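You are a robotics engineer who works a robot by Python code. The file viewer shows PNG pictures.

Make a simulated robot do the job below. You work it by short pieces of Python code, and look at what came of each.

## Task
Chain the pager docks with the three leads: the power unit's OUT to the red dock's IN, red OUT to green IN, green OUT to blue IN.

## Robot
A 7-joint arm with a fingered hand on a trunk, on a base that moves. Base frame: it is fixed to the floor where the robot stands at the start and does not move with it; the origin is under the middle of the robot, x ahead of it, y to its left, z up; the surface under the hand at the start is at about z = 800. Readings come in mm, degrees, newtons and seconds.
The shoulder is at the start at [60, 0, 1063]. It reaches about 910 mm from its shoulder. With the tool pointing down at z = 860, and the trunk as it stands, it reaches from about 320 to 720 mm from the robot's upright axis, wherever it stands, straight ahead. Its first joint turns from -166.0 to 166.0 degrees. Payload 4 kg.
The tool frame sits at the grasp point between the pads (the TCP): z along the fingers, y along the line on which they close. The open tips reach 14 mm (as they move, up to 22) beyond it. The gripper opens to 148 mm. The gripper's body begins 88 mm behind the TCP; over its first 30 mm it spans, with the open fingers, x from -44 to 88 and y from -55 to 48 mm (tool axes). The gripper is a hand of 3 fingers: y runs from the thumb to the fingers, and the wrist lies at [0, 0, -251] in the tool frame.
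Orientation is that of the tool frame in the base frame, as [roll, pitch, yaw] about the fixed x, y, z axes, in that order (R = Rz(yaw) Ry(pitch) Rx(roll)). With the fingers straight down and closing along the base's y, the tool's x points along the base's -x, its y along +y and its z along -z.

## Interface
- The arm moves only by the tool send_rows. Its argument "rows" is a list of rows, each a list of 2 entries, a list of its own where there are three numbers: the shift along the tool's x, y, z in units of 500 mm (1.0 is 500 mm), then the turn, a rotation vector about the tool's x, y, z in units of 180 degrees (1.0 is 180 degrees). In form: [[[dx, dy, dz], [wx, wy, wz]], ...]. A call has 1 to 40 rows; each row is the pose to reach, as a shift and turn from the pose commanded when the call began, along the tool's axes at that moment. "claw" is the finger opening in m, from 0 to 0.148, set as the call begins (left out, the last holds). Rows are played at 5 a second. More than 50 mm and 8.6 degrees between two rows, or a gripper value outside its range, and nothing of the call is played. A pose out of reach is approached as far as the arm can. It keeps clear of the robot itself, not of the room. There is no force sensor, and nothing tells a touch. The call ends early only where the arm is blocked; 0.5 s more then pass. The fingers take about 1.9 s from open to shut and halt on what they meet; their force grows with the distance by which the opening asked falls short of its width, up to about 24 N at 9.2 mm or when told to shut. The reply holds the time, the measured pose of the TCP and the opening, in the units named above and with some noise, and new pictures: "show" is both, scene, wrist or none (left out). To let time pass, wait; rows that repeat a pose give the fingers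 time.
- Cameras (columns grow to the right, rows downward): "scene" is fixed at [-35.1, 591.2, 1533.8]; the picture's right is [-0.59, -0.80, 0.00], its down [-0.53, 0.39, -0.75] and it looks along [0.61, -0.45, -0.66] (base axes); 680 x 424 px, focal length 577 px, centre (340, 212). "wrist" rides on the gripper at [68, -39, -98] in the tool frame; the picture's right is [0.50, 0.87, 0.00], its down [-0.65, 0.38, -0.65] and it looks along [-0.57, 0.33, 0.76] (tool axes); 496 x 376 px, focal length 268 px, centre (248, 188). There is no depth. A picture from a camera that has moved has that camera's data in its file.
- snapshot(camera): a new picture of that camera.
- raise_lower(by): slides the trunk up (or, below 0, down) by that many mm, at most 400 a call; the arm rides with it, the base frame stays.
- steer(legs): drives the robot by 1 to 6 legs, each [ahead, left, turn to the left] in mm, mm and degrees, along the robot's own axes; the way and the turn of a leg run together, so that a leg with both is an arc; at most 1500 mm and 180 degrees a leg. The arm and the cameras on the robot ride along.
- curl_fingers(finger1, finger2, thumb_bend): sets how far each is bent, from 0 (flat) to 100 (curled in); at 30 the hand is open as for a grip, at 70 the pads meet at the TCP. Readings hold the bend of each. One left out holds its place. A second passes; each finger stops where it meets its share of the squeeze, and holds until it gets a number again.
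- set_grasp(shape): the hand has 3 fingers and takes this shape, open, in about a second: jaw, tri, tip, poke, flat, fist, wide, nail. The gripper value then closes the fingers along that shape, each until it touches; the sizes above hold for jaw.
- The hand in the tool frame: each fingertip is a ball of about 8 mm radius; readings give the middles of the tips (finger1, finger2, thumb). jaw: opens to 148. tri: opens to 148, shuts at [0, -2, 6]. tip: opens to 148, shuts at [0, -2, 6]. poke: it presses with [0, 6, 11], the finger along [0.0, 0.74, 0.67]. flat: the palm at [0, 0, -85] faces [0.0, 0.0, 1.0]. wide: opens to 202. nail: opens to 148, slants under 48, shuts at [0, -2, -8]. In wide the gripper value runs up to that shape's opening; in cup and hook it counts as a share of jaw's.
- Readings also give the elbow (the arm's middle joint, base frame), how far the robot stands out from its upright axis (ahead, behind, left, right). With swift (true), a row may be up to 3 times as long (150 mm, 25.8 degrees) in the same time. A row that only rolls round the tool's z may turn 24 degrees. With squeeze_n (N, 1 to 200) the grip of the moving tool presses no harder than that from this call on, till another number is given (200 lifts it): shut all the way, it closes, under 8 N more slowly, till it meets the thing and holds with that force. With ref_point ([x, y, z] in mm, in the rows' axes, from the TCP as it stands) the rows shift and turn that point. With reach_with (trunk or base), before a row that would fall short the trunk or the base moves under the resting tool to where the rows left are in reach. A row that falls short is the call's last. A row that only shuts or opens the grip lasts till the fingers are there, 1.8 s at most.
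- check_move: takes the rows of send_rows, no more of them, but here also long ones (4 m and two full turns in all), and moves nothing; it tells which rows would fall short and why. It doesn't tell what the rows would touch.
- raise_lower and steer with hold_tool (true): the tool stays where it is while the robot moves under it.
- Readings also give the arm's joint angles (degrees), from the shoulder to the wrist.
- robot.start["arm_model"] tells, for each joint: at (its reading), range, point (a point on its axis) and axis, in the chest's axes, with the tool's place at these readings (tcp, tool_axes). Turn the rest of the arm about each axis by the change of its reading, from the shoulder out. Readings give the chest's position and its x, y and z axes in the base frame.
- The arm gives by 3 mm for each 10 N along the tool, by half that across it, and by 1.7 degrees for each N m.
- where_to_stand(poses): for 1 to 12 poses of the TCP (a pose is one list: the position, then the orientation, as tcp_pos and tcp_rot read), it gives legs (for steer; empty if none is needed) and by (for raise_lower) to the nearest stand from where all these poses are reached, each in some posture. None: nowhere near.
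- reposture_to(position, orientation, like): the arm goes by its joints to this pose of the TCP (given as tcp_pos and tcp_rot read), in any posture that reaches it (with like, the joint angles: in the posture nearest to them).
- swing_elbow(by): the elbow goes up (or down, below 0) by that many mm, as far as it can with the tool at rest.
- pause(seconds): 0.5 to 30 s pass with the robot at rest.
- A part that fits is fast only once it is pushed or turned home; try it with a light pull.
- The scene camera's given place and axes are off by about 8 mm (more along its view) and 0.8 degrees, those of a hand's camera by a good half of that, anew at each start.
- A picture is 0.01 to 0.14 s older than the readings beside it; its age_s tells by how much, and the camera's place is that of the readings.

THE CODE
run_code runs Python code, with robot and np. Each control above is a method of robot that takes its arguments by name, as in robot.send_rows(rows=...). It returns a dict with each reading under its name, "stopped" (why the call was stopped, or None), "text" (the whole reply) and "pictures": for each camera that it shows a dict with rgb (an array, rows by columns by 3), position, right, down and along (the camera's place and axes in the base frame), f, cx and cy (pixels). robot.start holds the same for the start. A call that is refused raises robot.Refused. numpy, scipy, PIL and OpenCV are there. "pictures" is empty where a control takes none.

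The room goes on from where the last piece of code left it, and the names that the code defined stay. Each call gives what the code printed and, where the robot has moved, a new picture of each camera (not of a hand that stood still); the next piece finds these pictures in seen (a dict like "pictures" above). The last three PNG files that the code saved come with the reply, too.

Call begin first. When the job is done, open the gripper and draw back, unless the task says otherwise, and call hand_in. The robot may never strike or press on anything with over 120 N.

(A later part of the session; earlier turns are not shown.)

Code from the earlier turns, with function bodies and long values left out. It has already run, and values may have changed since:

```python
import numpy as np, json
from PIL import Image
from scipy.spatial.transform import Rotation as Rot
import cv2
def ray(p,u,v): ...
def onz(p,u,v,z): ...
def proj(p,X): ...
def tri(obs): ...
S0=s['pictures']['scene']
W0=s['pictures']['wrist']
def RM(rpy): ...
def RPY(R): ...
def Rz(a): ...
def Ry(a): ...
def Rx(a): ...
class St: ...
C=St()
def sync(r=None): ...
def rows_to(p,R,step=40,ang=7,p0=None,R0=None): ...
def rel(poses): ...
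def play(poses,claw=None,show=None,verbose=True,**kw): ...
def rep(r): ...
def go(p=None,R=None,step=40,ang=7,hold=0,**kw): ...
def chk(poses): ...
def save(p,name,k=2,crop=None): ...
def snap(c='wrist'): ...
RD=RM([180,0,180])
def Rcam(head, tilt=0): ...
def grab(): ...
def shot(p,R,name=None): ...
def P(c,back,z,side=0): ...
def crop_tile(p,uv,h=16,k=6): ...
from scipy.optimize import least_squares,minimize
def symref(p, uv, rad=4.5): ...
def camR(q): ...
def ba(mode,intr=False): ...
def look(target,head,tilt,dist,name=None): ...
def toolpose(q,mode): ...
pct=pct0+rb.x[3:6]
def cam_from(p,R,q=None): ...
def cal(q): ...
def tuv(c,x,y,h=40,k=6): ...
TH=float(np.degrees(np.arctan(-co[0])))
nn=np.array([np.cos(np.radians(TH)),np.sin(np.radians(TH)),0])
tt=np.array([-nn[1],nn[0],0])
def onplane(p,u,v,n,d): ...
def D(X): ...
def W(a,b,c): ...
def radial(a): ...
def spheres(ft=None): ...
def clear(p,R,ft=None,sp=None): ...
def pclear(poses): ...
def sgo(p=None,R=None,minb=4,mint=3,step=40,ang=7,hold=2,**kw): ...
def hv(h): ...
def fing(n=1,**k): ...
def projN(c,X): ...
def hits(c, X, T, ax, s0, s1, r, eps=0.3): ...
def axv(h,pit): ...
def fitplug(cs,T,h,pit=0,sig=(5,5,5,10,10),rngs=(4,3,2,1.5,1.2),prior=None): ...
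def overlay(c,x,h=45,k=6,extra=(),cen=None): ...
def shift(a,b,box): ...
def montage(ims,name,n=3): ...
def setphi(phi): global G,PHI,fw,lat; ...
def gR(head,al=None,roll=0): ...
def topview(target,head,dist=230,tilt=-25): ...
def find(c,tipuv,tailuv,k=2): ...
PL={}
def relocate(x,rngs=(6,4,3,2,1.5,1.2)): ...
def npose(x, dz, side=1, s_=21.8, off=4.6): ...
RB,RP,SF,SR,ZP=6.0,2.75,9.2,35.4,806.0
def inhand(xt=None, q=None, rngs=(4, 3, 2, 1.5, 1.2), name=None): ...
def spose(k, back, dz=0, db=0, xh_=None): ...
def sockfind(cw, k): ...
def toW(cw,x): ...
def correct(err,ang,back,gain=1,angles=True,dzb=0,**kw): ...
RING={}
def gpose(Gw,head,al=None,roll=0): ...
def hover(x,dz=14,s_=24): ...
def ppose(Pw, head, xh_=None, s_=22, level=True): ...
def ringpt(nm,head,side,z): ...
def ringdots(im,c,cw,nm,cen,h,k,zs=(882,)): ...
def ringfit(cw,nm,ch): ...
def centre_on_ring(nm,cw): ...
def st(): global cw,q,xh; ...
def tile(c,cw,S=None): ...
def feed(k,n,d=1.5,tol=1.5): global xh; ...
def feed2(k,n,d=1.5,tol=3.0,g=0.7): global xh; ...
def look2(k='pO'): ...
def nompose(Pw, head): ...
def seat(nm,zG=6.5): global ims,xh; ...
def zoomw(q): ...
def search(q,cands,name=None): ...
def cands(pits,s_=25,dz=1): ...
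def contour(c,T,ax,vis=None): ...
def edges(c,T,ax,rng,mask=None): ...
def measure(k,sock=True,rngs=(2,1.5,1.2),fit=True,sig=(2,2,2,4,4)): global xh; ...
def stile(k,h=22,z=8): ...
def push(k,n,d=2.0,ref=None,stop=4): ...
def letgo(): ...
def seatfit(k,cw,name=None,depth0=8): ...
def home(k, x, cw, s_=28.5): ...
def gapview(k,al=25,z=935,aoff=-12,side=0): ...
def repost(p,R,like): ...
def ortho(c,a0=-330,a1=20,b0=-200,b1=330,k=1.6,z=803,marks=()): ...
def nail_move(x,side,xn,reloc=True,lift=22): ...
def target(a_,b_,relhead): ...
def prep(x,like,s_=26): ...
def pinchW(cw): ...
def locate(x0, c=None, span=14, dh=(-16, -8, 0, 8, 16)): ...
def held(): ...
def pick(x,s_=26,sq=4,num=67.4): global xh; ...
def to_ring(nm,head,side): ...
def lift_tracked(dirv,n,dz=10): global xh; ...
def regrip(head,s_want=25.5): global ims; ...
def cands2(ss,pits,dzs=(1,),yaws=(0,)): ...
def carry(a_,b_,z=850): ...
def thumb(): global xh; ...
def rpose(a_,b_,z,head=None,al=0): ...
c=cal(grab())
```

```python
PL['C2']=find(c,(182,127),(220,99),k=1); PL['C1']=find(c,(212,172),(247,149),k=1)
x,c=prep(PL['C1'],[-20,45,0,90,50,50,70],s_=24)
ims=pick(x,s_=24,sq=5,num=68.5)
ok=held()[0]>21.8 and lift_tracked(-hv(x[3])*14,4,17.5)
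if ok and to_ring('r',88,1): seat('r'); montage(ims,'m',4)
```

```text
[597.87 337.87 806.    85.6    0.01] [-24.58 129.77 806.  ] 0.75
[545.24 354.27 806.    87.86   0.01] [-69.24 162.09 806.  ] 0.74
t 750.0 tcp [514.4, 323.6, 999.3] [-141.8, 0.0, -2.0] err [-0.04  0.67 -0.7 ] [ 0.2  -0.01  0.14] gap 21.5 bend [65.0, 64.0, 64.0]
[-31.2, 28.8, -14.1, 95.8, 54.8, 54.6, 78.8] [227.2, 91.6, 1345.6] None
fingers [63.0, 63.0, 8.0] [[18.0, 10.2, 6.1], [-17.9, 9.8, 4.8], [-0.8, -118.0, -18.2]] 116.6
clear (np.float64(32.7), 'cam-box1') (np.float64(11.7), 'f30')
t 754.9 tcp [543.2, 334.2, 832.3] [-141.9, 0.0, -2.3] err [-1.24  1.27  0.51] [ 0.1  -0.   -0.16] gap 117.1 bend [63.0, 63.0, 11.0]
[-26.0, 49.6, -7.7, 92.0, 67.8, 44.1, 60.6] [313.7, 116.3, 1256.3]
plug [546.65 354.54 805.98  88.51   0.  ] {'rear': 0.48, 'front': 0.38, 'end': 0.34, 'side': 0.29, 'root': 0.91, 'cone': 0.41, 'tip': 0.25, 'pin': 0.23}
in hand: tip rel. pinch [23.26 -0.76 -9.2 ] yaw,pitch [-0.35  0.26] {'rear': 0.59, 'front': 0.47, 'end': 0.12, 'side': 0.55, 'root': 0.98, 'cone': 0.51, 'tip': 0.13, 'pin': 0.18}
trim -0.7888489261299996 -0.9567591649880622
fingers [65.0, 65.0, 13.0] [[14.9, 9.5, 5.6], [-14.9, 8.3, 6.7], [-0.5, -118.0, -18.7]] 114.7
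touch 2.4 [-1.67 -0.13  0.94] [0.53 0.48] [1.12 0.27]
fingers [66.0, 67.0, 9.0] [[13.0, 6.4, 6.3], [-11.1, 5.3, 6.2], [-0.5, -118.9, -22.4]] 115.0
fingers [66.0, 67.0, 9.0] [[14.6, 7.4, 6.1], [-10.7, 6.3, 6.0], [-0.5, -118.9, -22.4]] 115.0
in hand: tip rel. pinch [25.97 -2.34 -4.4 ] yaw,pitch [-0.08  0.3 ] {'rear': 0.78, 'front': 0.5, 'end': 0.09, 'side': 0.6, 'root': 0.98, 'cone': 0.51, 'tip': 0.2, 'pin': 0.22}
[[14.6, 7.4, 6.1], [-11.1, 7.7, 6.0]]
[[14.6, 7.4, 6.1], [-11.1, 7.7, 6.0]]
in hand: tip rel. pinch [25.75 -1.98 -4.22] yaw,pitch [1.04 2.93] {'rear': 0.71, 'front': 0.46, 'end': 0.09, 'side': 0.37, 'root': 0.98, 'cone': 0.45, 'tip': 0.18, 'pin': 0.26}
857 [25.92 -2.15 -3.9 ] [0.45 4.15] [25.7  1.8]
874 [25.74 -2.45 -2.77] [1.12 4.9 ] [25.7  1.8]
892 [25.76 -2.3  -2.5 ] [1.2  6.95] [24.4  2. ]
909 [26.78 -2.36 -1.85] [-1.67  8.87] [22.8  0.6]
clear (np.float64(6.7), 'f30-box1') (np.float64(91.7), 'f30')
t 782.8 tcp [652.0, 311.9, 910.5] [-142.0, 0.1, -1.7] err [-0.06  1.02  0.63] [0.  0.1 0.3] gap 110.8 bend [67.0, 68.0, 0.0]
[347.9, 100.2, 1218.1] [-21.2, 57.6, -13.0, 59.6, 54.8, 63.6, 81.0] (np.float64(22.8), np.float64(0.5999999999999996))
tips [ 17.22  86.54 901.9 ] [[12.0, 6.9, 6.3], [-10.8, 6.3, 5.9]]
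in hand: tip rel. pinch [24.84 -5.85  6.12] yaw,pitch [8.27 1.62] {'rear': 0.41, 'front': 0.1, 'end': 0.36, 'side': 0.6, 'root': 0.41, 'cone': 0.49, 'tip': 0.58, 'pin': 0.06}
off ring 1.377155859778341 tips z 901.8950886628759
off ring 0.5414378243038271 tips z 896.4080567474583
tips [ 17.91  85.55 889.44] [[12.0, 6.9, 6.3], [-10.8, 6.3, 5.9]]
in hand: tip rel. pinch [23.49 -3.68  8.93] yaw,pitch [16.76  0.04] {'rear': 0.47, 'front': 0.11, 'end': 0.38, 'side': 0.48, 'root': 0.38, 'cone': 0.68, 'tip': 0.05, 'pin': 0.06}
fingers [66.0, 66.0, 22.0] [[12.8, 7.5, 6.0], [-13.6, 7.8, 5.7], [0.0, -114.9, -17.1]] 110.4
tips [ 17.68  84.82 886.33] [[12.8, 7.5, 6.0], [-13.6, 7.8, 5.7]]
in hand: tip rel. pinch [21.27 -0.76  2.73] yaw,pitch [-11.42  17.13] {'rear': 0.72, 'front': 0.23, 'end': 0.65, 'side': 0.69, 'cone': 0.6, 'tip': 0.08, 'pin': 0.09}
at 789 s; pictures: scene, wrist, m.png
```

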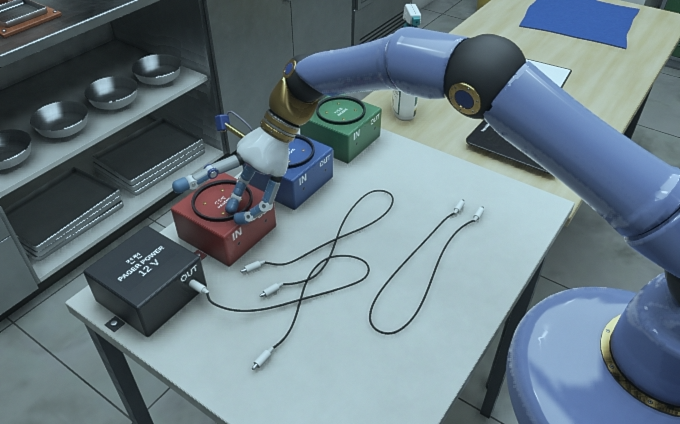

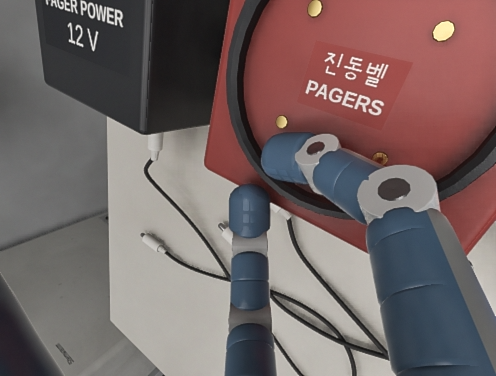

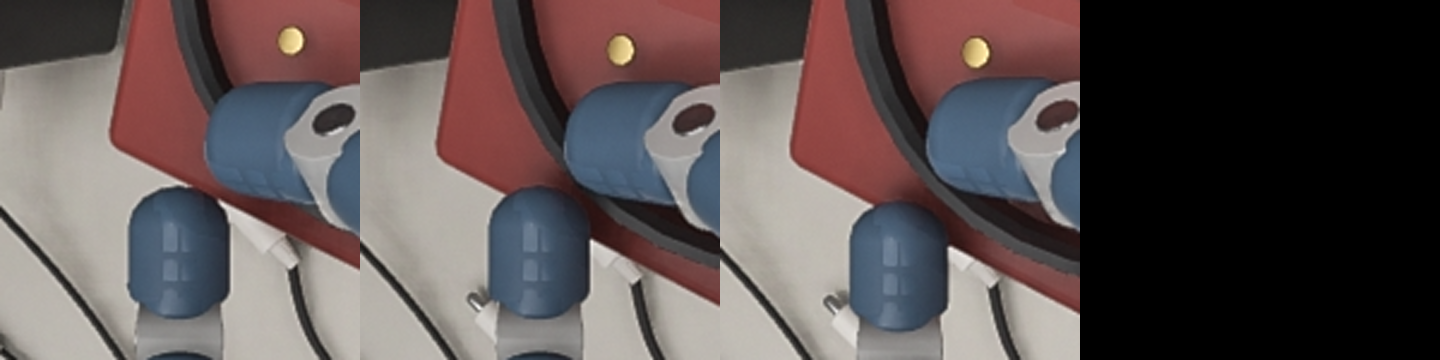

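```python
go(C.p+[0,0,25],step=8,squeeze_n=200,verbose=False); sgo(C.p-nn*70+[0,0,50],step=20,verbose=False)
robot.set_grasp(shape='jaw'); go(claw=0.148,hold=4,verbose=False)
c=topview([545,300,806],-140,250,tilt=-20); print(C.last['joint angles'])
Image.fromarray(ortho(c,a0=-249,b0=-99,b1=280,k=2)).save('map.png')
```

```text
clear (np.float64(45.2), 'f30-box1') (np.float64(88.4), 'f150')
t 796.0 tcp [582.0, 331.5, 930.4] [-169.8, -17.4, 8.5] err [-0.48 -0.14  0.24] [-0.08 -0.18  0.03] gap 147.2 bend [30.0, 30.0, 30.0]
[-49.2, 42.0, -27.8, 83.1, 32.5, 42.1, 89.7]
at 796 s; pictures: scene, wrist, map.png
```

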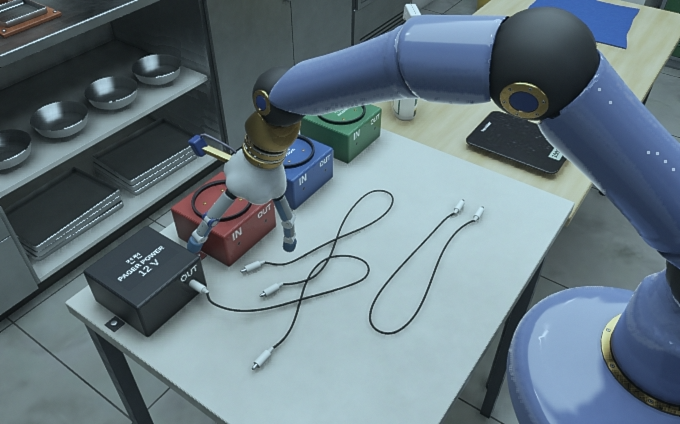

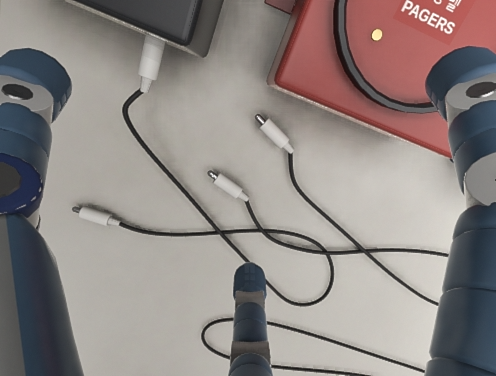

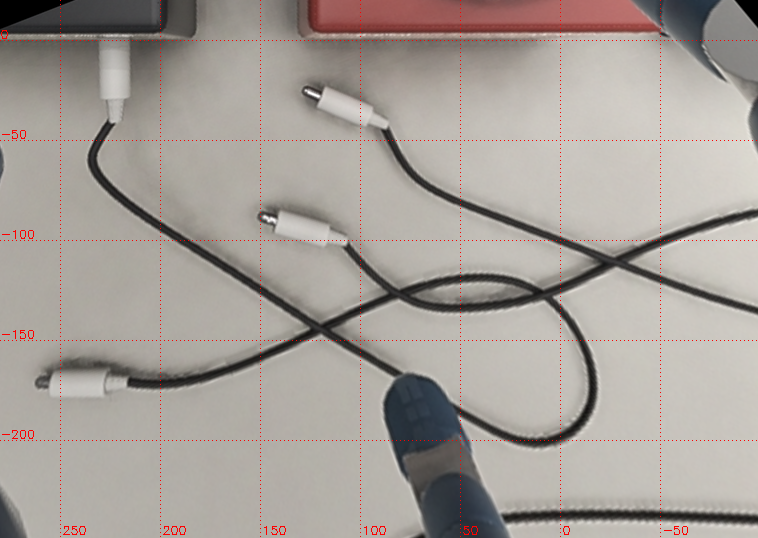

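```python
TOP={'r':875.0,'b':875.8,'g':876.2}
def nail_grab(x,side,reloc=True):
    ims=[]
    sgo([C.p[0],C.p[1],max(C.p[2],930)],verbose=False,hold=0)
    sgo(*npose(x,130,side),verbose=False,squeeze_n=200)
    r=robot.set_grasp(shape='nail'); r=go(claw=0.027,hold=6,verbose=False); print(r['joint angles'])
    sgo(*npose(x,24,side),minb=1)
    if reloc: x2,c=relocate(x,rngs=(3,2,1.5,1.2)); x=np.array([*(x[:2]+x2[:2])/2,ZP,(x[3]+x2[3])/2,0])
    sgo(*npose(x,6,side),mint=-9,minb=1,hold=0,step=10,verbose=False); r=sgo(*npose(x,1.5,side),mint=-9,minb=1,hold=1,step=3,verbose=False); ims.append(zoomw(grab()))
    r=go(claw=0.0,squeeze_n=5,hold=6,verbose=False); print(r['fingertips'])
    r=go(C.p+[0,0,24],step=8,hold=1,verbose=False); print(r['fingertips'],r['finger_gap']); ims.append(zoomw(grab()))
    return ims,r['finger_gap']>9
def nail_to_top(nm,side,head=None,via=None):
    head=TH if head is None else head; y=RING[nm]; R=Rz(head-90*side-90)@RD
    sgo([C.p[0],C.p[1],905],step=10,hold=0,verbose=False,minb=1)
    if via is not None: sgo(W(*via,905),R,step=15,ang=5,hold=0,verbose=False)
    r=sgo(W(y[0],y[1],905),R,step=12,ang=5); print(r['joint angles'],r['finger_gap'])
    if r['finger_gap']<9: print('LOST'); return [zoomw(grab())],None
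    go(W(y[0],y[1],TOP[nm]+8),step=8,hold=0,verbose=False); r=go(W(y[0],y[1],TOP[nm]+2.3),step=3,hold=1); ims=[zoomw(grab())]
    r=go(claw=0.022,squeeze_n=200,hold=4,verbose=False); ims.append(zoomw(grab()))
    go(C.p+[0,0,28],step=7,hold=1,verbose=False)
    x=np.array([*(W(y[0],y[1],0)-hv(head-90*side)*4.6+hv(head)*21.8)[:2],TOP[nm]+6,head,0])
    global ZP
    ZP=TOP[nm]+6
    try: x,c=locate(x,span=8)
    finally: ZP=806.
    ims.append(cv2.resize(overlay(c,x),(360,360))); return ims,x
PL['C2']=find(c,(256,115),(292,151),k=1); PL['C1']=find(c,(208,171),(247,199),k=1)
ims,ok=nail_grab(PL['C1'],1)
if ok: im2,x=nail_to_top('r',1); ims+=im2
montage(ims,'m',5)
```

```text
[598.49 337.66 805.99  85.75   0.01] [-24.05 129.37 805.99] 0.7
[532.33 338.55 805.99  92.23   0.01] [-86.49 151.3  805.99] 1.18
[-40.3, 45.7, -12.2, 69.1, 9.7, 66.4, 25.7]
clear (np.float64(40.1), 'f30-box0') (np.float64(21.0), 'f30')
t 805.5 tcp [537.5, 316.8, 823.2] [-179.7, -0.1, 92.0] err [-0.27 -0.14 -0.8 ] [ 0.09  0.3  -0.23] gap 27.0 bend [68.0, 68.0, 56.0]
plug [534.09 339.73 806.    92.35   0.01] {'rear': 0.41, 'front': 0.34, 'end': 0.31, 'side': 0.35, 'cone': 0.27, 'tip': 0.67, 'pin': 0.37}
[[10.5, 8.0, -8.0], [-9.6, 7.2, -8.8], [-0.7, -15.4, -8.8]]
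[[10.5, 8.0, -8.0], [-9.6, 7.2, -8.8], [-0.7, -15.4, -8.8]] 12.9
clear (np.float64(17.0), 'f30-box1') (np.float64(102.0), 'f30')
t 815.8 tcp [638.9, 312.2, 905.1] [180.0, -0.4, 46.4] err [-64.48   4.56   0.1 ] [ 0.22 -0.34 27.82] gap 12.8 bend [73.0, 73.0, 59.0]
[-30.2, 77.7, -25.9, 8.9, 25.5, 94.0, 69.9] 12.8
t 817.8 tcp [639.7, 310.5, 881.6] [179.8, -0.7, 46.4] err [-63.68   2.86   4.3 ] [ 0.21 -0.7  27.82] gap 13.1 bend [73.0, 74.0, 59.0]
plug [712.2  317.36 881.    37.16   0.  ] [ 77.26  73.91 881.  ] 291 0.79
at 822 s; pictures: scene, wrist, m.png
```

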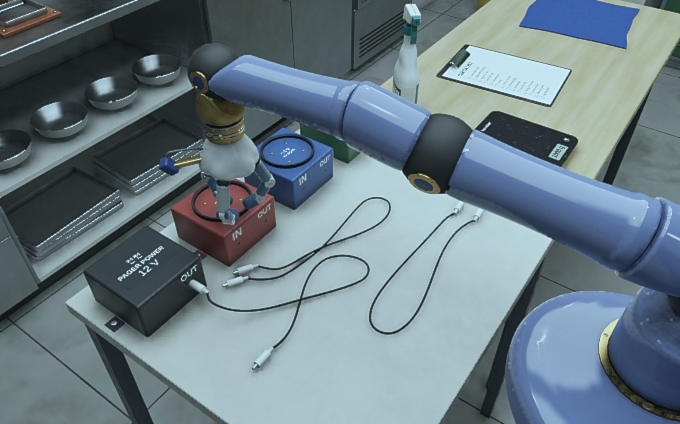

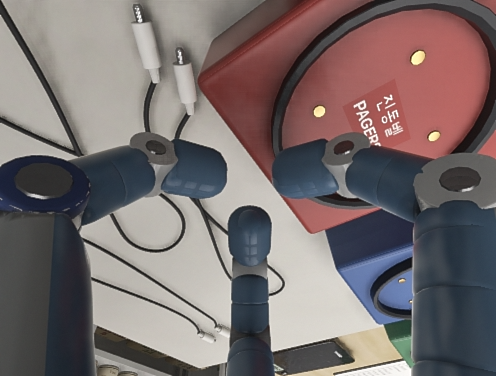

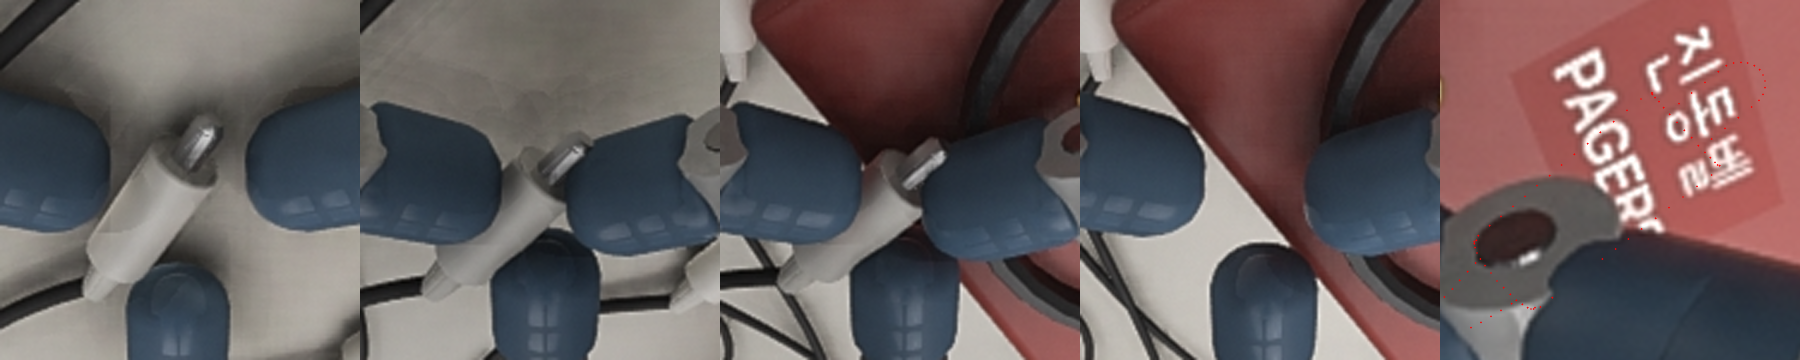

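```python
print(C.last['text'][:200]); sync(C.last)
_play=play
def play(poses,claw=None,show=None,verbose=True,tol=(9,4),**kw):
    r=_play(poses,claw=claw,show=show,verbose=verbose,**kw)
    e=np.linalg.norm(np.array(r['tcp_pos'])-C.p); w=np.degrees(np.linalg.norm(Rot.from_matrix(RM(r['tcp_rot'])@C.R.T).as_rotvec()))
    if r['stopped'] or e>tol[0] or w>tol[1]:
        print(r['text'][:600]); sync(r); raise Exception('pose not reached: %.1f mm %.1f deg'%(e,w))
    return r
sgo(C.p-nn*80+[0,0,40],step=20,minb=0)
# outline of the trunk's round shell in the start pictures
obs=[(S0,[(1016,720),(1030,660),(1070,612),(1130,585),(1200,578),(1018,780),(1035,835)]),(W0,[(757,5),(790,48),(840,78),(900,95),(950,99)])]
def f(p):
    return [np.linalg.norm(onz(c_,u/2,v/2,p[2])[:2]-p[:2])-p[3] for c_,uvs in obs for u,v in uvs]
r=least_squares(f,[0,0,850,200]); print(r.x,r.fun)
for uv in [(975,830),(1075,540)]: print('leg',D(onz(S0,uv[0]/2,uv[1]/2,0)),D(onz(S0,uv[0]/2,uv[1]/2,760)))
print(C.last['stands out'],C.last['robot x, y, heading'])
Rn=Rz(TH-180)@RD
print(robot.where_to_stand(poses=[[*W(65,67,905).tolist(),*RPY(Rn).tolist()],[*W(65,-112,905).tolist(),*RPY(Rn).tolist()]])['text'])
```

```text
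t: 822.0
tcp_pos: [638.9, 310.6, 906.6]
tcp_rot: [180.0, -0.4, 46.3]
finger_gap: 21.8
shape: nail
bend: [70.0, 70.0, 58.0]
fingertips: [[17.2, 10.0, -7.6], [-16.4, 9.1, -7.5], [0.4, -19.2, -7.3]]
join
clear (np.float64(22.2), 'f30-box1') (np.float64(106.7), 'f150')
t 823.5 tcp [563.5, 284.1, 948.1] [179.9, -0.2, 46.5] err [ 0.43 -1.01  1.5 ] [-0.21  0.07  0.2 ] gap 21.8 bend [70.0, 70.0, 58.0]
[ 39.12  27.65 871.27 190.15] [ 2.26  5.73  6.51  3.15 -2.63  1.75  0.48 -0.4  -0.56 -3.69 -6.05 -6.55]
leg [-394.75 -382.56    0.  ] [-468.63   90.22  760.  ]
leg [ -306.61 -1015.7      0.  ] [-424.16 -229.2   760.  ]
[635.0, 285.0, 392.0, 261.0] [0.2, 2.1, 0.0]
legs: [[300.0, 75.0, 0.0], [0.0, 0.0, 30.0]]
by: -200.0
at 824 s; pictures: scene, wrist
```

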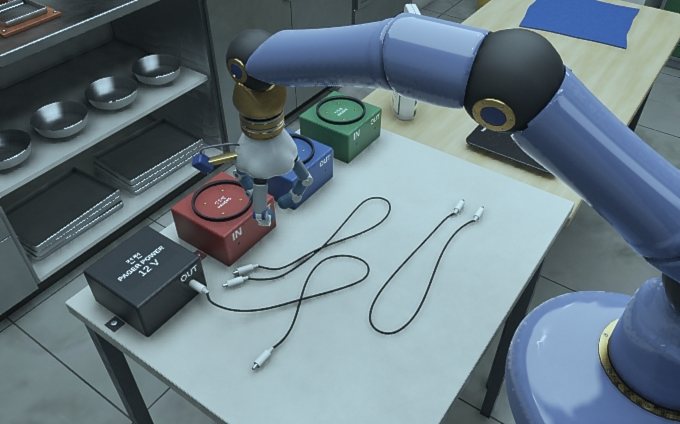

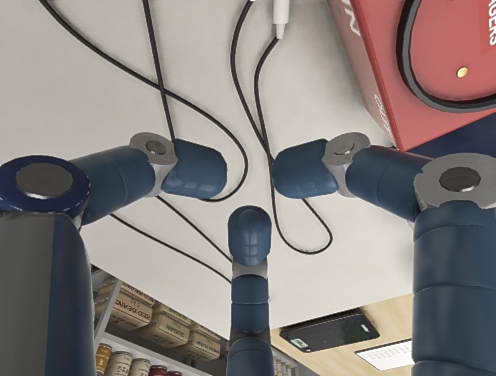

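```python
go(squeeze_n=200,verbose=False); robot.set_grasp(shape='wide')
def lookat(campos,target,rollup=None):
    a_=np.array(target,float)-campos; head=np.degrees(np.arctan2(a_[1],a_[0])); el=np.degrees(np.arctan2(-a_[2],np.hypot(*a_[:2])))
    R=Rcam(head,49-el); return np.array(campos)-R@pct,R
p,R=lookat(np.array([330,470,1010.]),[130,60,740]); print(p,RPY(R),D(p))
sgo([450,330,1020],step=30)
r=robot.check_move(rows=rel(rows_to(p,R,100,15))); print(r['text'])
```

```text
[285.62 380.47 950.09] [170.57  15.85  32.68] [-306.98  269.64  950.09]
clear (np.float64(73.4), 'f30-box1') (np.float64(147.4), 'f150')
t 826.4 tcp [449.0, 328.3, 1020.5] [179.9, -0.2, 46.4] err [-1.  -1.7  0.5] [-0.21  0.07  0.1 ] gap 200.3 bend [4.0, 4.0, 0.0]
every row is in reach
fingertips at the last pose, as now bent (base frame): [[396.0, 388.0, 943.0], [243.0, 289.0, 996.0], [226.0, 470.0, 945.0]]
at 826 s; pictures: scene, wrist
```

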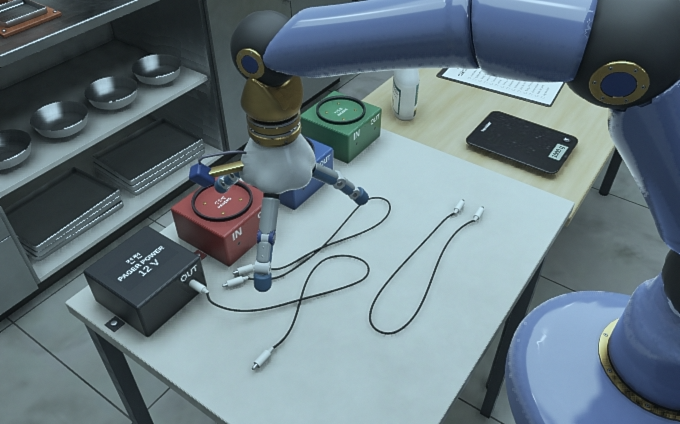

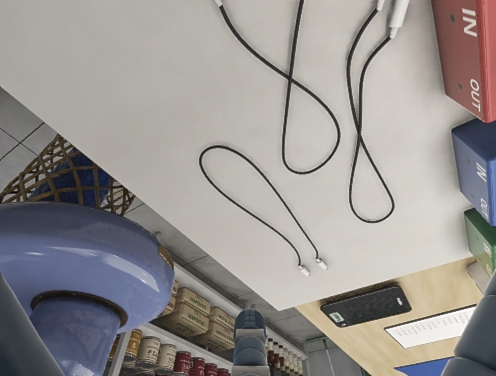

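```python
cp=W(-400,480,930); p,R=lookat(cp,W(-470,0,740)); print(p,RPY(R),D(p))
r=robot.check_move(rows=rel(rows_to(p,R,100,15))); print(r['text'])
if r['text'].startswith('every'):
    sgo(p+[0,0,70],R,step=25); r=sgo(p,R); print(r['elbow']); c=cal(grab())
    Image.fromarray(c['rgb'][::-1,::-1]).resize((992,752),Image.LANCZOS).save('w.png')
```

```text
[149.12 443.61 886.89] [165.34  23.66  67.2 ] [-416.25  372.98  886.89]
every row is in reach
fingertips at the last pose, as now bent (base frame): [[233.0, 512.0, 871.0], [166.0, 351.0, 949.0], [47.0, 477.0, 873.0]]
clear (np.float64(154.9), 'f30-box1') (np.float64(133.9), 'f270')
t 829.9 tcp [147.7, 442.4, 955.9] [165.4, 23.9, 67.3] err [-1.42 -1.21 -0.99] [-0.2   0.14  0.08] gap 200.3 bend [4.0, 4.0, 0.0]
clear (np.float64(320.6), 'f30-box0') (np.float64(63.9), 'f270')
t 830.7 tcp [147.4, 441.5, 886.9] [165.3, 24.1, 67.3] err [-1.72 -2.11  0.01] [-0.42  0.13  0.12] gap 200.3 bend [4.0, 4.0, 0.0]
[50.6, 276.5, 1253.5]
at 831 s; pictures: scene, wrist, w.png
```

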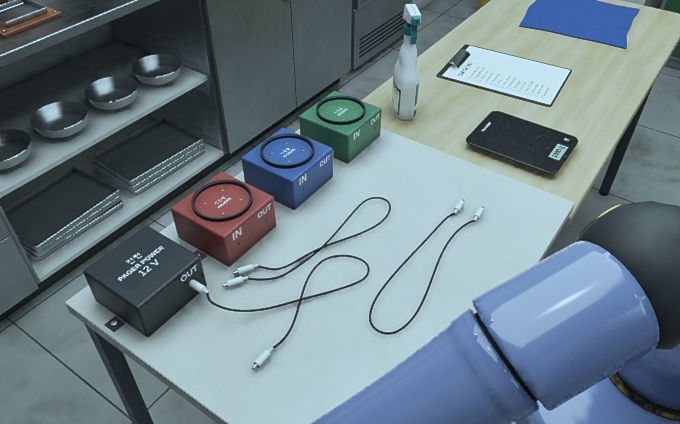

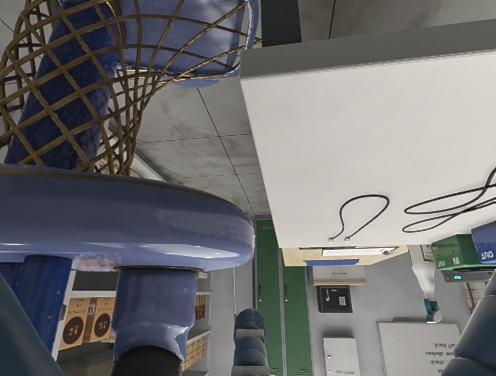

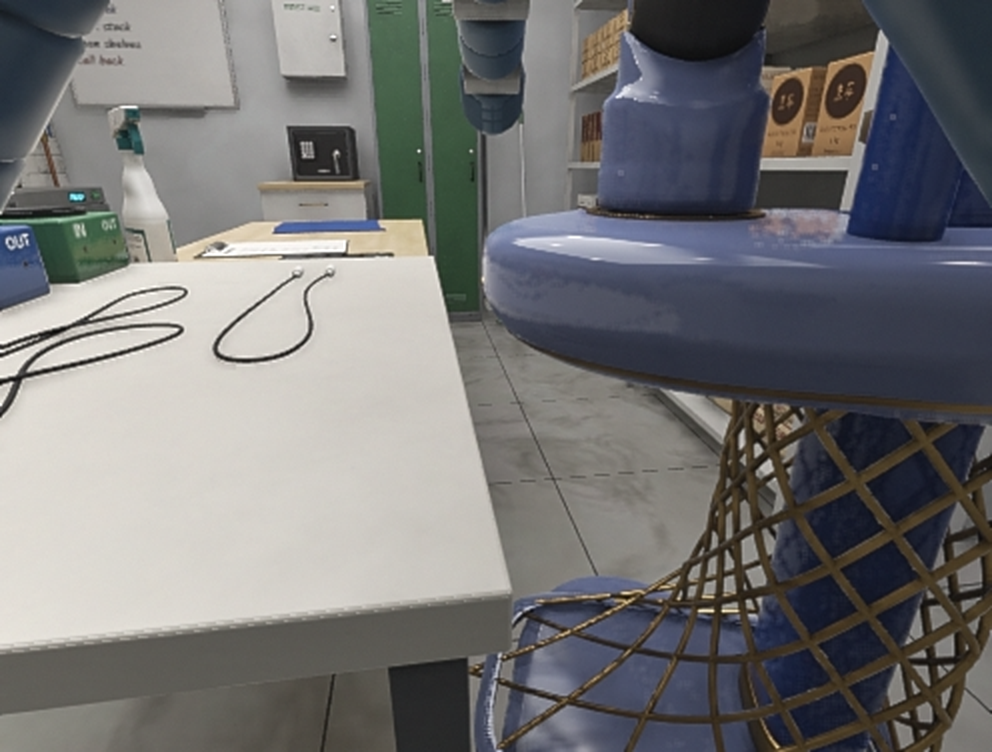

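```python
def unf(u,v): return (992-u)/2,(752-v)/2
for nm,uv,b_ in [('disc bottom near',(830,405),170),('disc front',(484,270),15),('disc bottom front',(560,365),60),('lattice waist',(715,500),0),('lattice',(735,410),0),('base front',(478,700),150),('leg',(468,700),300),('table edge',(510,595),330)]:
    print(nm,D(onplane(c,*unf(*uv),tt,b_)))
print(D(onz(c,*unf(510,595),800)))
sgo(C.p+[0,0,80],step=25,hold=0,verbose=False); r=robot.raise_lower(by=88); C.last=r; sync(r); print(r['text'])
sgo(p+[0,0,0],R,step=20); c=cal(grab()); Image.fromarray(c['rgb'][::-1,::-1]).resize((992,752),Image.LANCZOS).save('w.png')
```

```text
disc bottom near [-687.44  170.    775.02]
disc front [-460.48   15.    848.93]
disc bottom front [-519.84   60.    774.32]
lattice waist [-726.49    0.    578.14]
lattice [-731.51    0.    690.81]
base front [-435.96  150.    504.38]
leg [-416.19  300.    699.58]
table edge [-429.96  330.    787.97]
[-427.67  342.57  800.  ]
t: 833.9
tcp_pos: [150.6, 441.3, 1055.2]
tcp_rot: [165.3, 23.9, 67.3]
finger_gap: 200.3
shape: wide
bend: [4.0, 4.0, 0.0]
fingertips: [[95.1, 56.2, -12.7], [-94.5, 55.4, -12.0], [0.3, -108.3, -12.7]]
joint angles: [-94.4, 42.8, -19.6, 72.8, 2.5, 92.0, 95.8]
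elbow: [54.5, 254.2, 1372.0]
trunk travel left (down, up): [-583.0, 7.0]
robot x, y, heading: [0.2, 2.1, 0.0]
stands out: [261.0, 285.0, 613.0, 261.0]
chest position: [0.9, -0.8, 1147.8]
chest axes: [[1.0, 0.0, 0.0], [0.0, 1.0, -0.0002], [0.0, 0.0002, 1.0]]
clear (np.float64(320.6), 'f30-box0') (np.float64(63.9), 'f270')
t 836.5 tcp [147.0, 444.2, 885.1] [165.3, 23.9, 67.3] err [-2.12  0.59 -1.79] [-0.23  0.05  0.12] gap 200.3 bend [4.0, 4.0, 0.0]
at 837 s; pictures: scene, wrist, w.png
```

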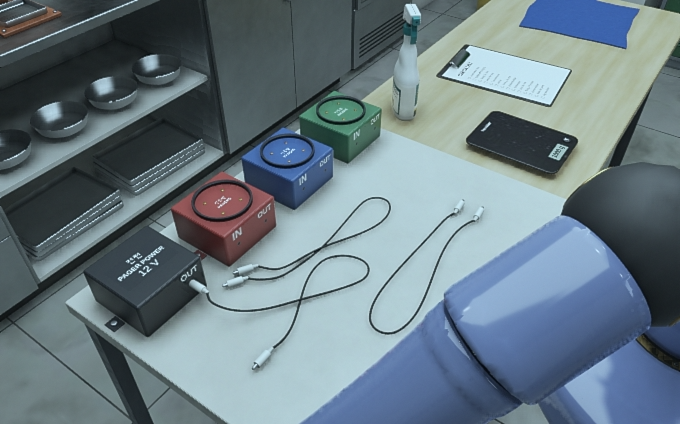

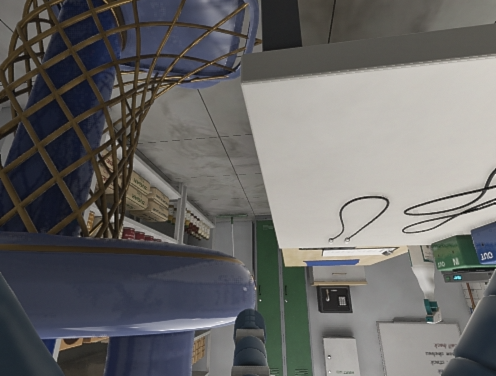

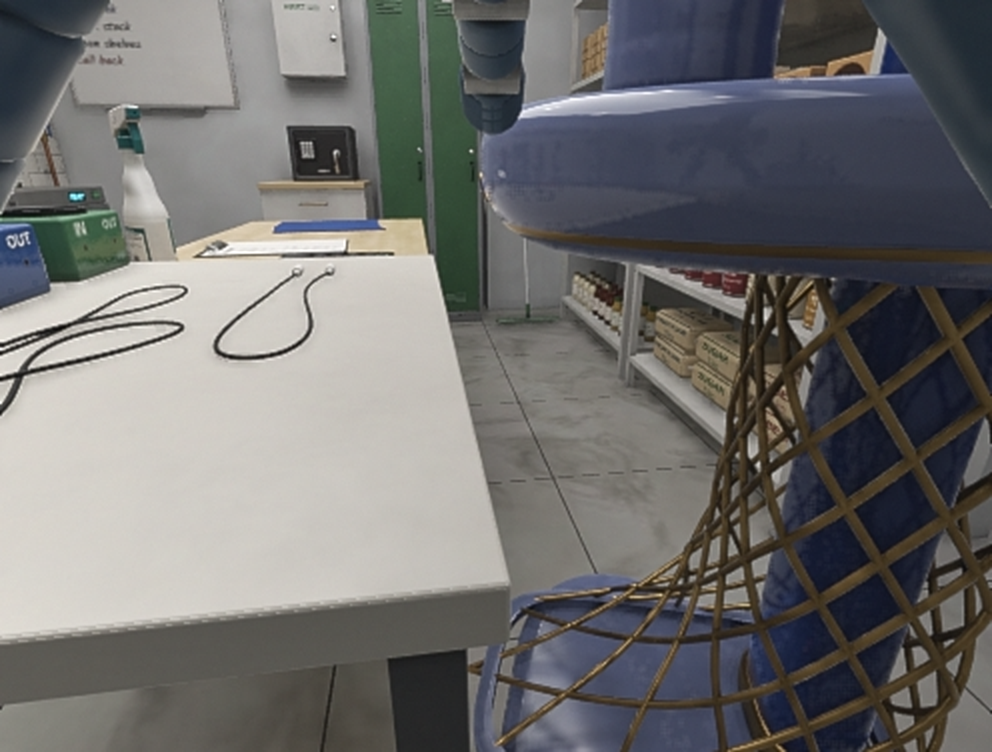

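```python
sgo(C.p+[0,0,130],step=30,hold=0,verbose=False); sgo([430,300,1040],Rz(46)@RD,step=35)
r=robot.steer(legs=[[85,0,0]]); C.last=r; sync(r); print(r['text'])
robot.set_grasp(shape='jaw'); go(hold=2)
c=topview([585,290,806],-140,270,tilt=-20); print(C.last['joint angles'])
Image.fromarray(ortho(c,a0=-249,b0=-99,b1=280,k=2)).save('map.png')
rf=ringfit(c,'r',0)
```

```text
clear (np.float64(213.1), 'f150-box0') (np.float64(190.8), 'f30')
t 843.3 tcp [428.5, 298.8, 1039.4] [179.7, -0.1, -134.0] err [-1.5 -1.2 -0.6] [ 0.14  0.29 -0.  ] gap 200.3 bend [4.0, 4.0, 0.0]
t: 844.8
tcp_pos: [514.2, 299.9, 1039.4]
tcp_rot: [179.6, -0.1, -134.3]
finger_gap: 200.3
shape: wide
bend: [4.0, 4.0, 0.0]
fingertips: [[95.1, 56.2, -12.7], [-94.5, 55.4, -12.0], [0.3, -108.3, -12.7]]
joint angles: [-33.2, 26.7, 7.6, 95.8, -3.7, 57.8, -93.9]
elbow: [296.6, 104.4, 1431.4]
trunk travel left (down, up): [-583.0, 7.0]
robot x, y, heading: [84.9, 1.0, 0.2]
stands out: [520.0, 323.0, 419.0, 261.0]
chest position: [86.0, 0.1, 1147.4]
chest axes: [[1.0, -0.0001, -0.0005], [0.0001, 1.0, -0.0002], [0.0005, 0.0002, 1.0]]
t 846.4 tcp [514.2, 300.7, 1039.4] [179.7, -0.1, -134.3] err [0.  0.8 0. ] [-0.07 -0.07  0.  ] gap 148.0 bend [30.0, 30.0, 30.0]
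clear (np.float64(63.2), 'f30-box1') (np.float64(105.9), 'f150')
t 851.0 tcp [613.2, 323.2, 961.0] [-167.8, -14.2, -11.7] err [-14.84  -3.05  12.19] [  1.91   2.99 -19.62] gap 148.0 bend [30.0, 30.0, 30.0]
t: 851.0
tcp_pos: [613.2, 323.2, 961.0]
tcp_rot: [-167.8, -14.2, -11.7]
finger_gap: 148.0
shape: jaw
bend: [30.0, 30.0, 30.0]
fingertips: [[71.0, 40.8, 6.0], [-70.5, 40.9, 6.4], [0.5, -82.5, 6.0]]
joint angles: [11.8, 72.1, 81.6, 97.2, -88.9, 69.2, -172.8]
elbow: [467.1, -29.9, 1245.4]
out of reach, approached as far as the arm can: row 19 (row 19: joint 7 at its end (1 is at the shoulder); short by 7.0 mm and 7.0 degrees)
joints allow a turn about the tool's z of: [340.0, 0.0]
trunk travel left (down, up): [-583.0, 7.0]
robot x, y, heading: [84.5, 1.0, 0.2]
stands out: [604.0, 323.0, 414.0, 2
Traceback (most recent call last):
  File "code31", line 8, in topview
    sgo(p,R,minb=10,mint=15); return cal(grab())
    ~~~^^^^^^^^^^^^^^^^^^^^^
  File "code15", line 34, in sgo
    return go(p,R,step,ang,hold,**kw)
  File "code3", line 38, in go
    return play(ps,**kw)
  File "code94", line 8, in play
    print(r['text'][:600]); sync(r); raise Exception('pose not reached: %.1f mm %.1f deg'%(e,w))
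                                     ^^^^^^^^^^^^^^^^^^^^^^^^^^^^^^^^^^^^^^^^^^^^^^^^^^^^^^^^^^^
Exception: pose not reached: 19.4 mm 19.9 deg
at 851 s; pictures: scene, wrist
```

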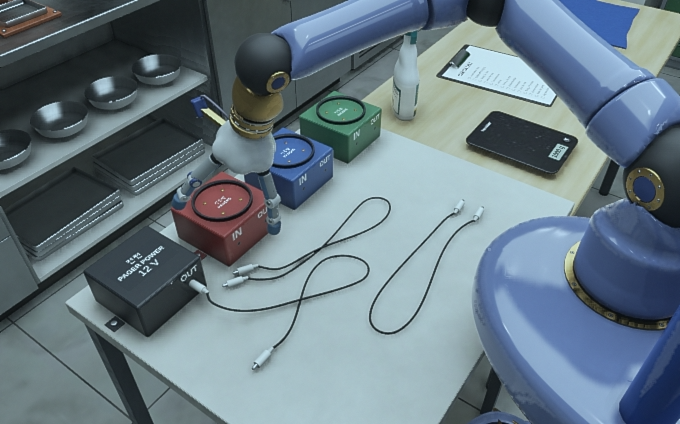

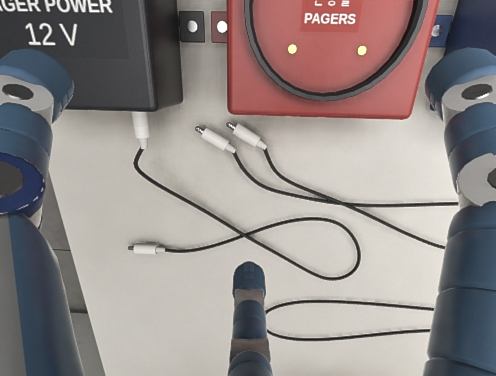

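```python
c=cal(grab())
PL['C2']=find(c,(228,123),(266,147),k=1); PL['C1']=find(c,(196,126),(235,151),k=1); PL['B1']=find(c,(128,247),(165,249),k=1)
Image.fromarray(ortho(c,a0=-249,b0=-99,b1=280,k=2)).save('map.png')
rf=ringfit(c,'r',0)
```

```text
[602.5  350.93 805.99  78.63   0.  ] [-16.03 140.67 805.99] 1.1
[587.69 378.77 805.99  78.79   0.  ] [-21.2  171.78 805.99] 0.96
[418.9  416.77 806.   107.49   0.  ] [-169.08  261.59  806.  ] 0.96
102 [ 65.98  67.17 880.46  48.61  52.56] 0.11417315413911709
at 851 s; pictures: scene, wrist, map.png
```

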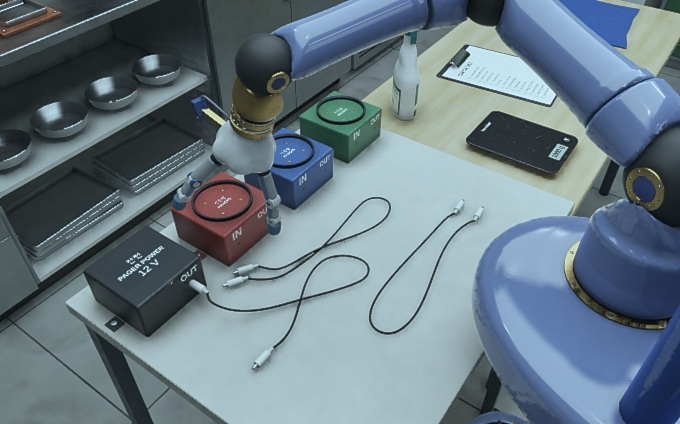

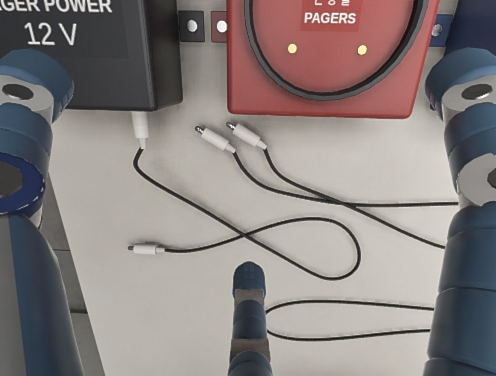

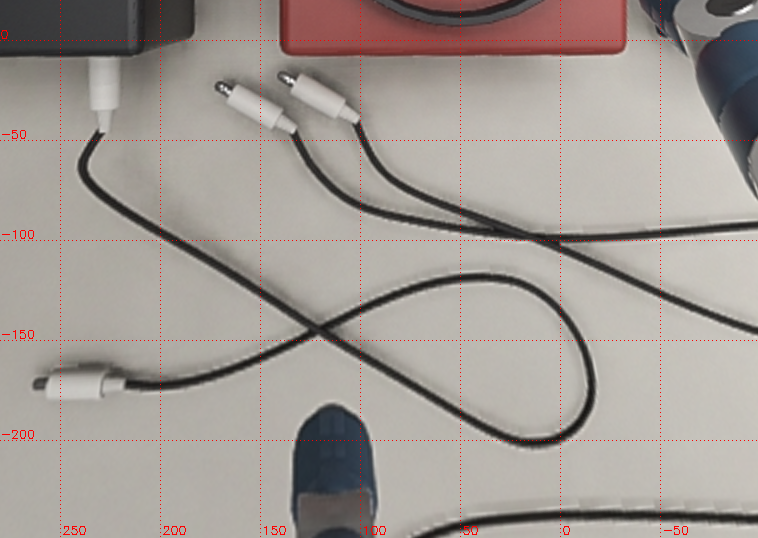

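```python
def rake(path,like=[-20,30,20,100,10,50,-160],first=True):
    if first:
        sgo(C.p-nn*60+[0,0,max(0,1010-C.p[2])],step=30,verbose=False,hold=0,mint=-9,minb=0)
        robot.set_grasp(shape='jaw'); go(claw=0.148,hold=3,verbose=False,squeeze_n=200); fing(2,finger1=0,finger2=0,thumb_bend=33)
        repost(*rpose(path[0][0]-40,path[0][1],1000),like)
    a0,b0=path[0]
    sgo(*rpose(a0-2,b0,890),hold=0,minb=1,verbose=False); sgo(*rpose(a0,b0,835),step=10,minb=1,verbose=False); r=sgo(*rpose(a0,b0,812),step=3,mint=-2,minb=1); print(r['joint angles'])
    for a_,b_ in path[1:]: r=sgo(*rpose(a_,b_,812),step=3,mint=-2,minb=1,hold=0,verbose=False)
    go(hold=1); sgo(*rpose(a_+4,b_,850),step=8,mint=-3,hold=0,verbose=False); sgo(C.p+[0,0,85],step=25,hold=0,verbose=False); sgo(C.p+nn*70-tt*25,step=20,verbose=False)
    c=cal(grab()); Image.fromarray(ortho(c,a0=-199,b0=-1,b1=260,k=2.2)).save('map.png'); return c
c=rake([(-9,158),(-68,156)])
```

```text
fingers [0.0, 2.0, 17.0] [[98.6, 57.0, -14.8], [-97.1, 56.2, -12.9], [-0.4, -81.2, 3.8]] 156.5
t 858.7 tcp [488.2, 331.1, 1004.7] [179.9, 0.3, -71.6] err [-0.69  0.5   0.9 ] [ 0.25  0.19 -0.18] gap 149.0 bend [0.0, 2.0, 31.0]
[-35.9, 30.0, 10.3, 97.7, -6.1, 52.8, -150.0] [302.1, 123.3, 1420.1] None
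clear (np.float64(15.3), 'f270-box0') (np.float64(3.0), 'f270')
t 863.6 tcp [534.8, 346.0, 816.6] [179.9, 0.1, -71.3] err [-1.13 -0.94 -1.  ] [0.06 0.13 0.12] gap 149.2 bend [0.0, 2.0, 31.0]
[-36.5, 56.3, 7.2, 87.3, -9.6, 37.1, -150.4]
t 868.4 tcp [479.8, 325.4, 818.1] [179.9, 0.1, -71.3] err [-0.84 -0.84  0.5 ] [0.06 0.13 0.12] gap 149.2 bend [0.0, 2.0, 31.0]
at 873 s; pictures: scene, wrist, map.png
```

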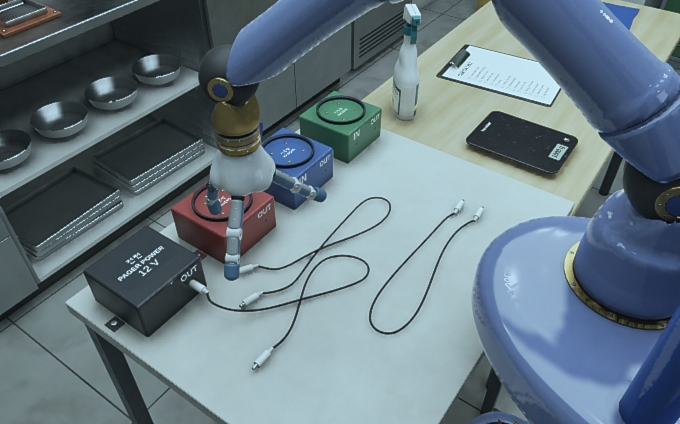

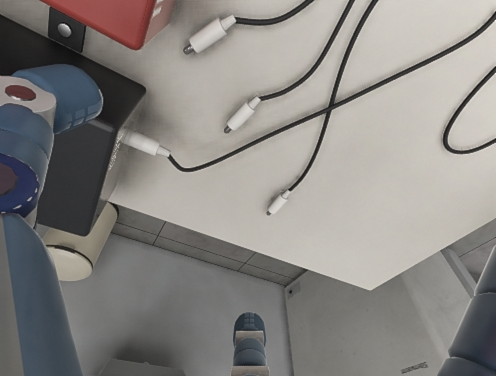

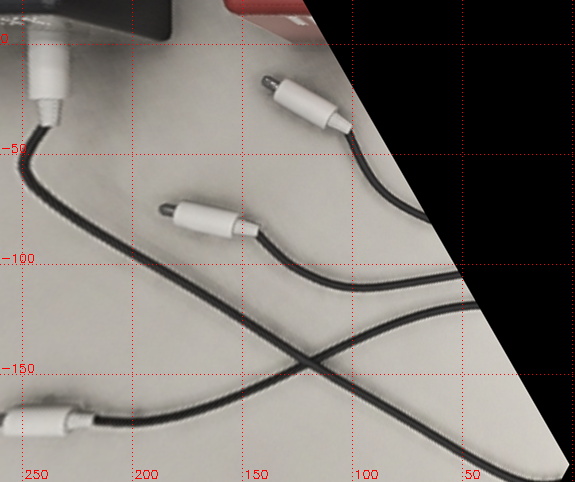

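```python
PL['C1']=find(c,(224,133),(259,96),k=1)
robot.set_grasp(shape='jaw'); go(claw=0.05,hold=3,verbose=False)
p,R=npose(PL['C1'],1.5,1); print(clear(p,R,ft=[[18.5,10.5,-8],[-18.5,10.5,-8],[0,-22,-8]]))
sgo(C.p-nn*50+[0,0,60],verbose=False,hold=0); repost(npose(PL['C1'],200,1)[0],R,[-40,40,-10,80,10,60,25])
ims,ok=nail_grab(PL['C1'],1)
if ok: im2,x=nail_to_top('b',1,via=(-80,-100)); ims+=im2
montage(ims,'m',5)
```

```text
[533.38 375.29 805.99  95.17   0.  ] [-73.79 185.79 805.99] 1.06
((np.float64(26.0), 'f30-box0'), (np.float64(-1.5), 'f30'))
t 880.7 tcp [539.2, 353.0, 1000.3] [-179.9, 0.2, 95.3] err [-0.72 -1.    0.3 ] [-0.21  0.08  0.13] gap 51.1 bend [57.0, 57.0, 56.0]
[-48.7, 38.5, -10.3, 83.6, 7.3, 58.7, 31.6] [307.0, 171.0, 1387.7] None
[-47.9, 44.6, -9.0, 86.2, 8.3, 49.8, 30.9]
clear (np.float64(26.0), 'f30-box0') (np.float64(21.0), 'f30')
t 888.0 tcp [540.5, 352.7, 823.0] [-180.0, -0.1, 95.2] err [ 0.58 -1.3  -1.  ] [0.1  0.01 0.03] gap 27.5 bend [68.0, 68.0, 56.0]
plug [533.89 374.5  806.    94.9    0.  ] {'rear': 0.33, 'front': 0.66, 'end': 0.11, 'side': 0.34, 'cone': 0.41, 'tip': 0.91, 'pin': 0.37}
[[10.7, 8.0, -10.6], [-10.0, 8.5, -8.8], [-0.2, -16.2, -8.9]]
[[10.7, 8.0, -10.6], [-10.0, 8.5, -8.8], [-0.2, -16.2, -8.9]] 14.1
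clear (np.float64(17.0), 'f30-box2') (np.float64(102.0), 'f30')
t 903.7 tcp [757.9, 135.5, 906.0] [179.9, 0.1, 18.7] err [-1.44 -1.58  1.  ] [-0.13  0.06  0.12] gap 14.0 bend [73.0, 73.0, 59.0]
[-22.5, 66.8, -24.7, 49.7, 24.5, 67.6, 73.5] 14.0
t 905.4 tcp [758.2, 136.1, 878.2] [180.0, 0.0, 18.7] err [-1.14 -0.98  0.1 ] [ 0.   -0.    0.12] gap 14.0 bend [73.0, 73.0, 59.0]
plug [767.11 144.73 881.8   32.31   0.  ] [  74.31 -107.23  881.8 ] 258 0.69
at 909 s; pictures: scene, wrist, m.png
```

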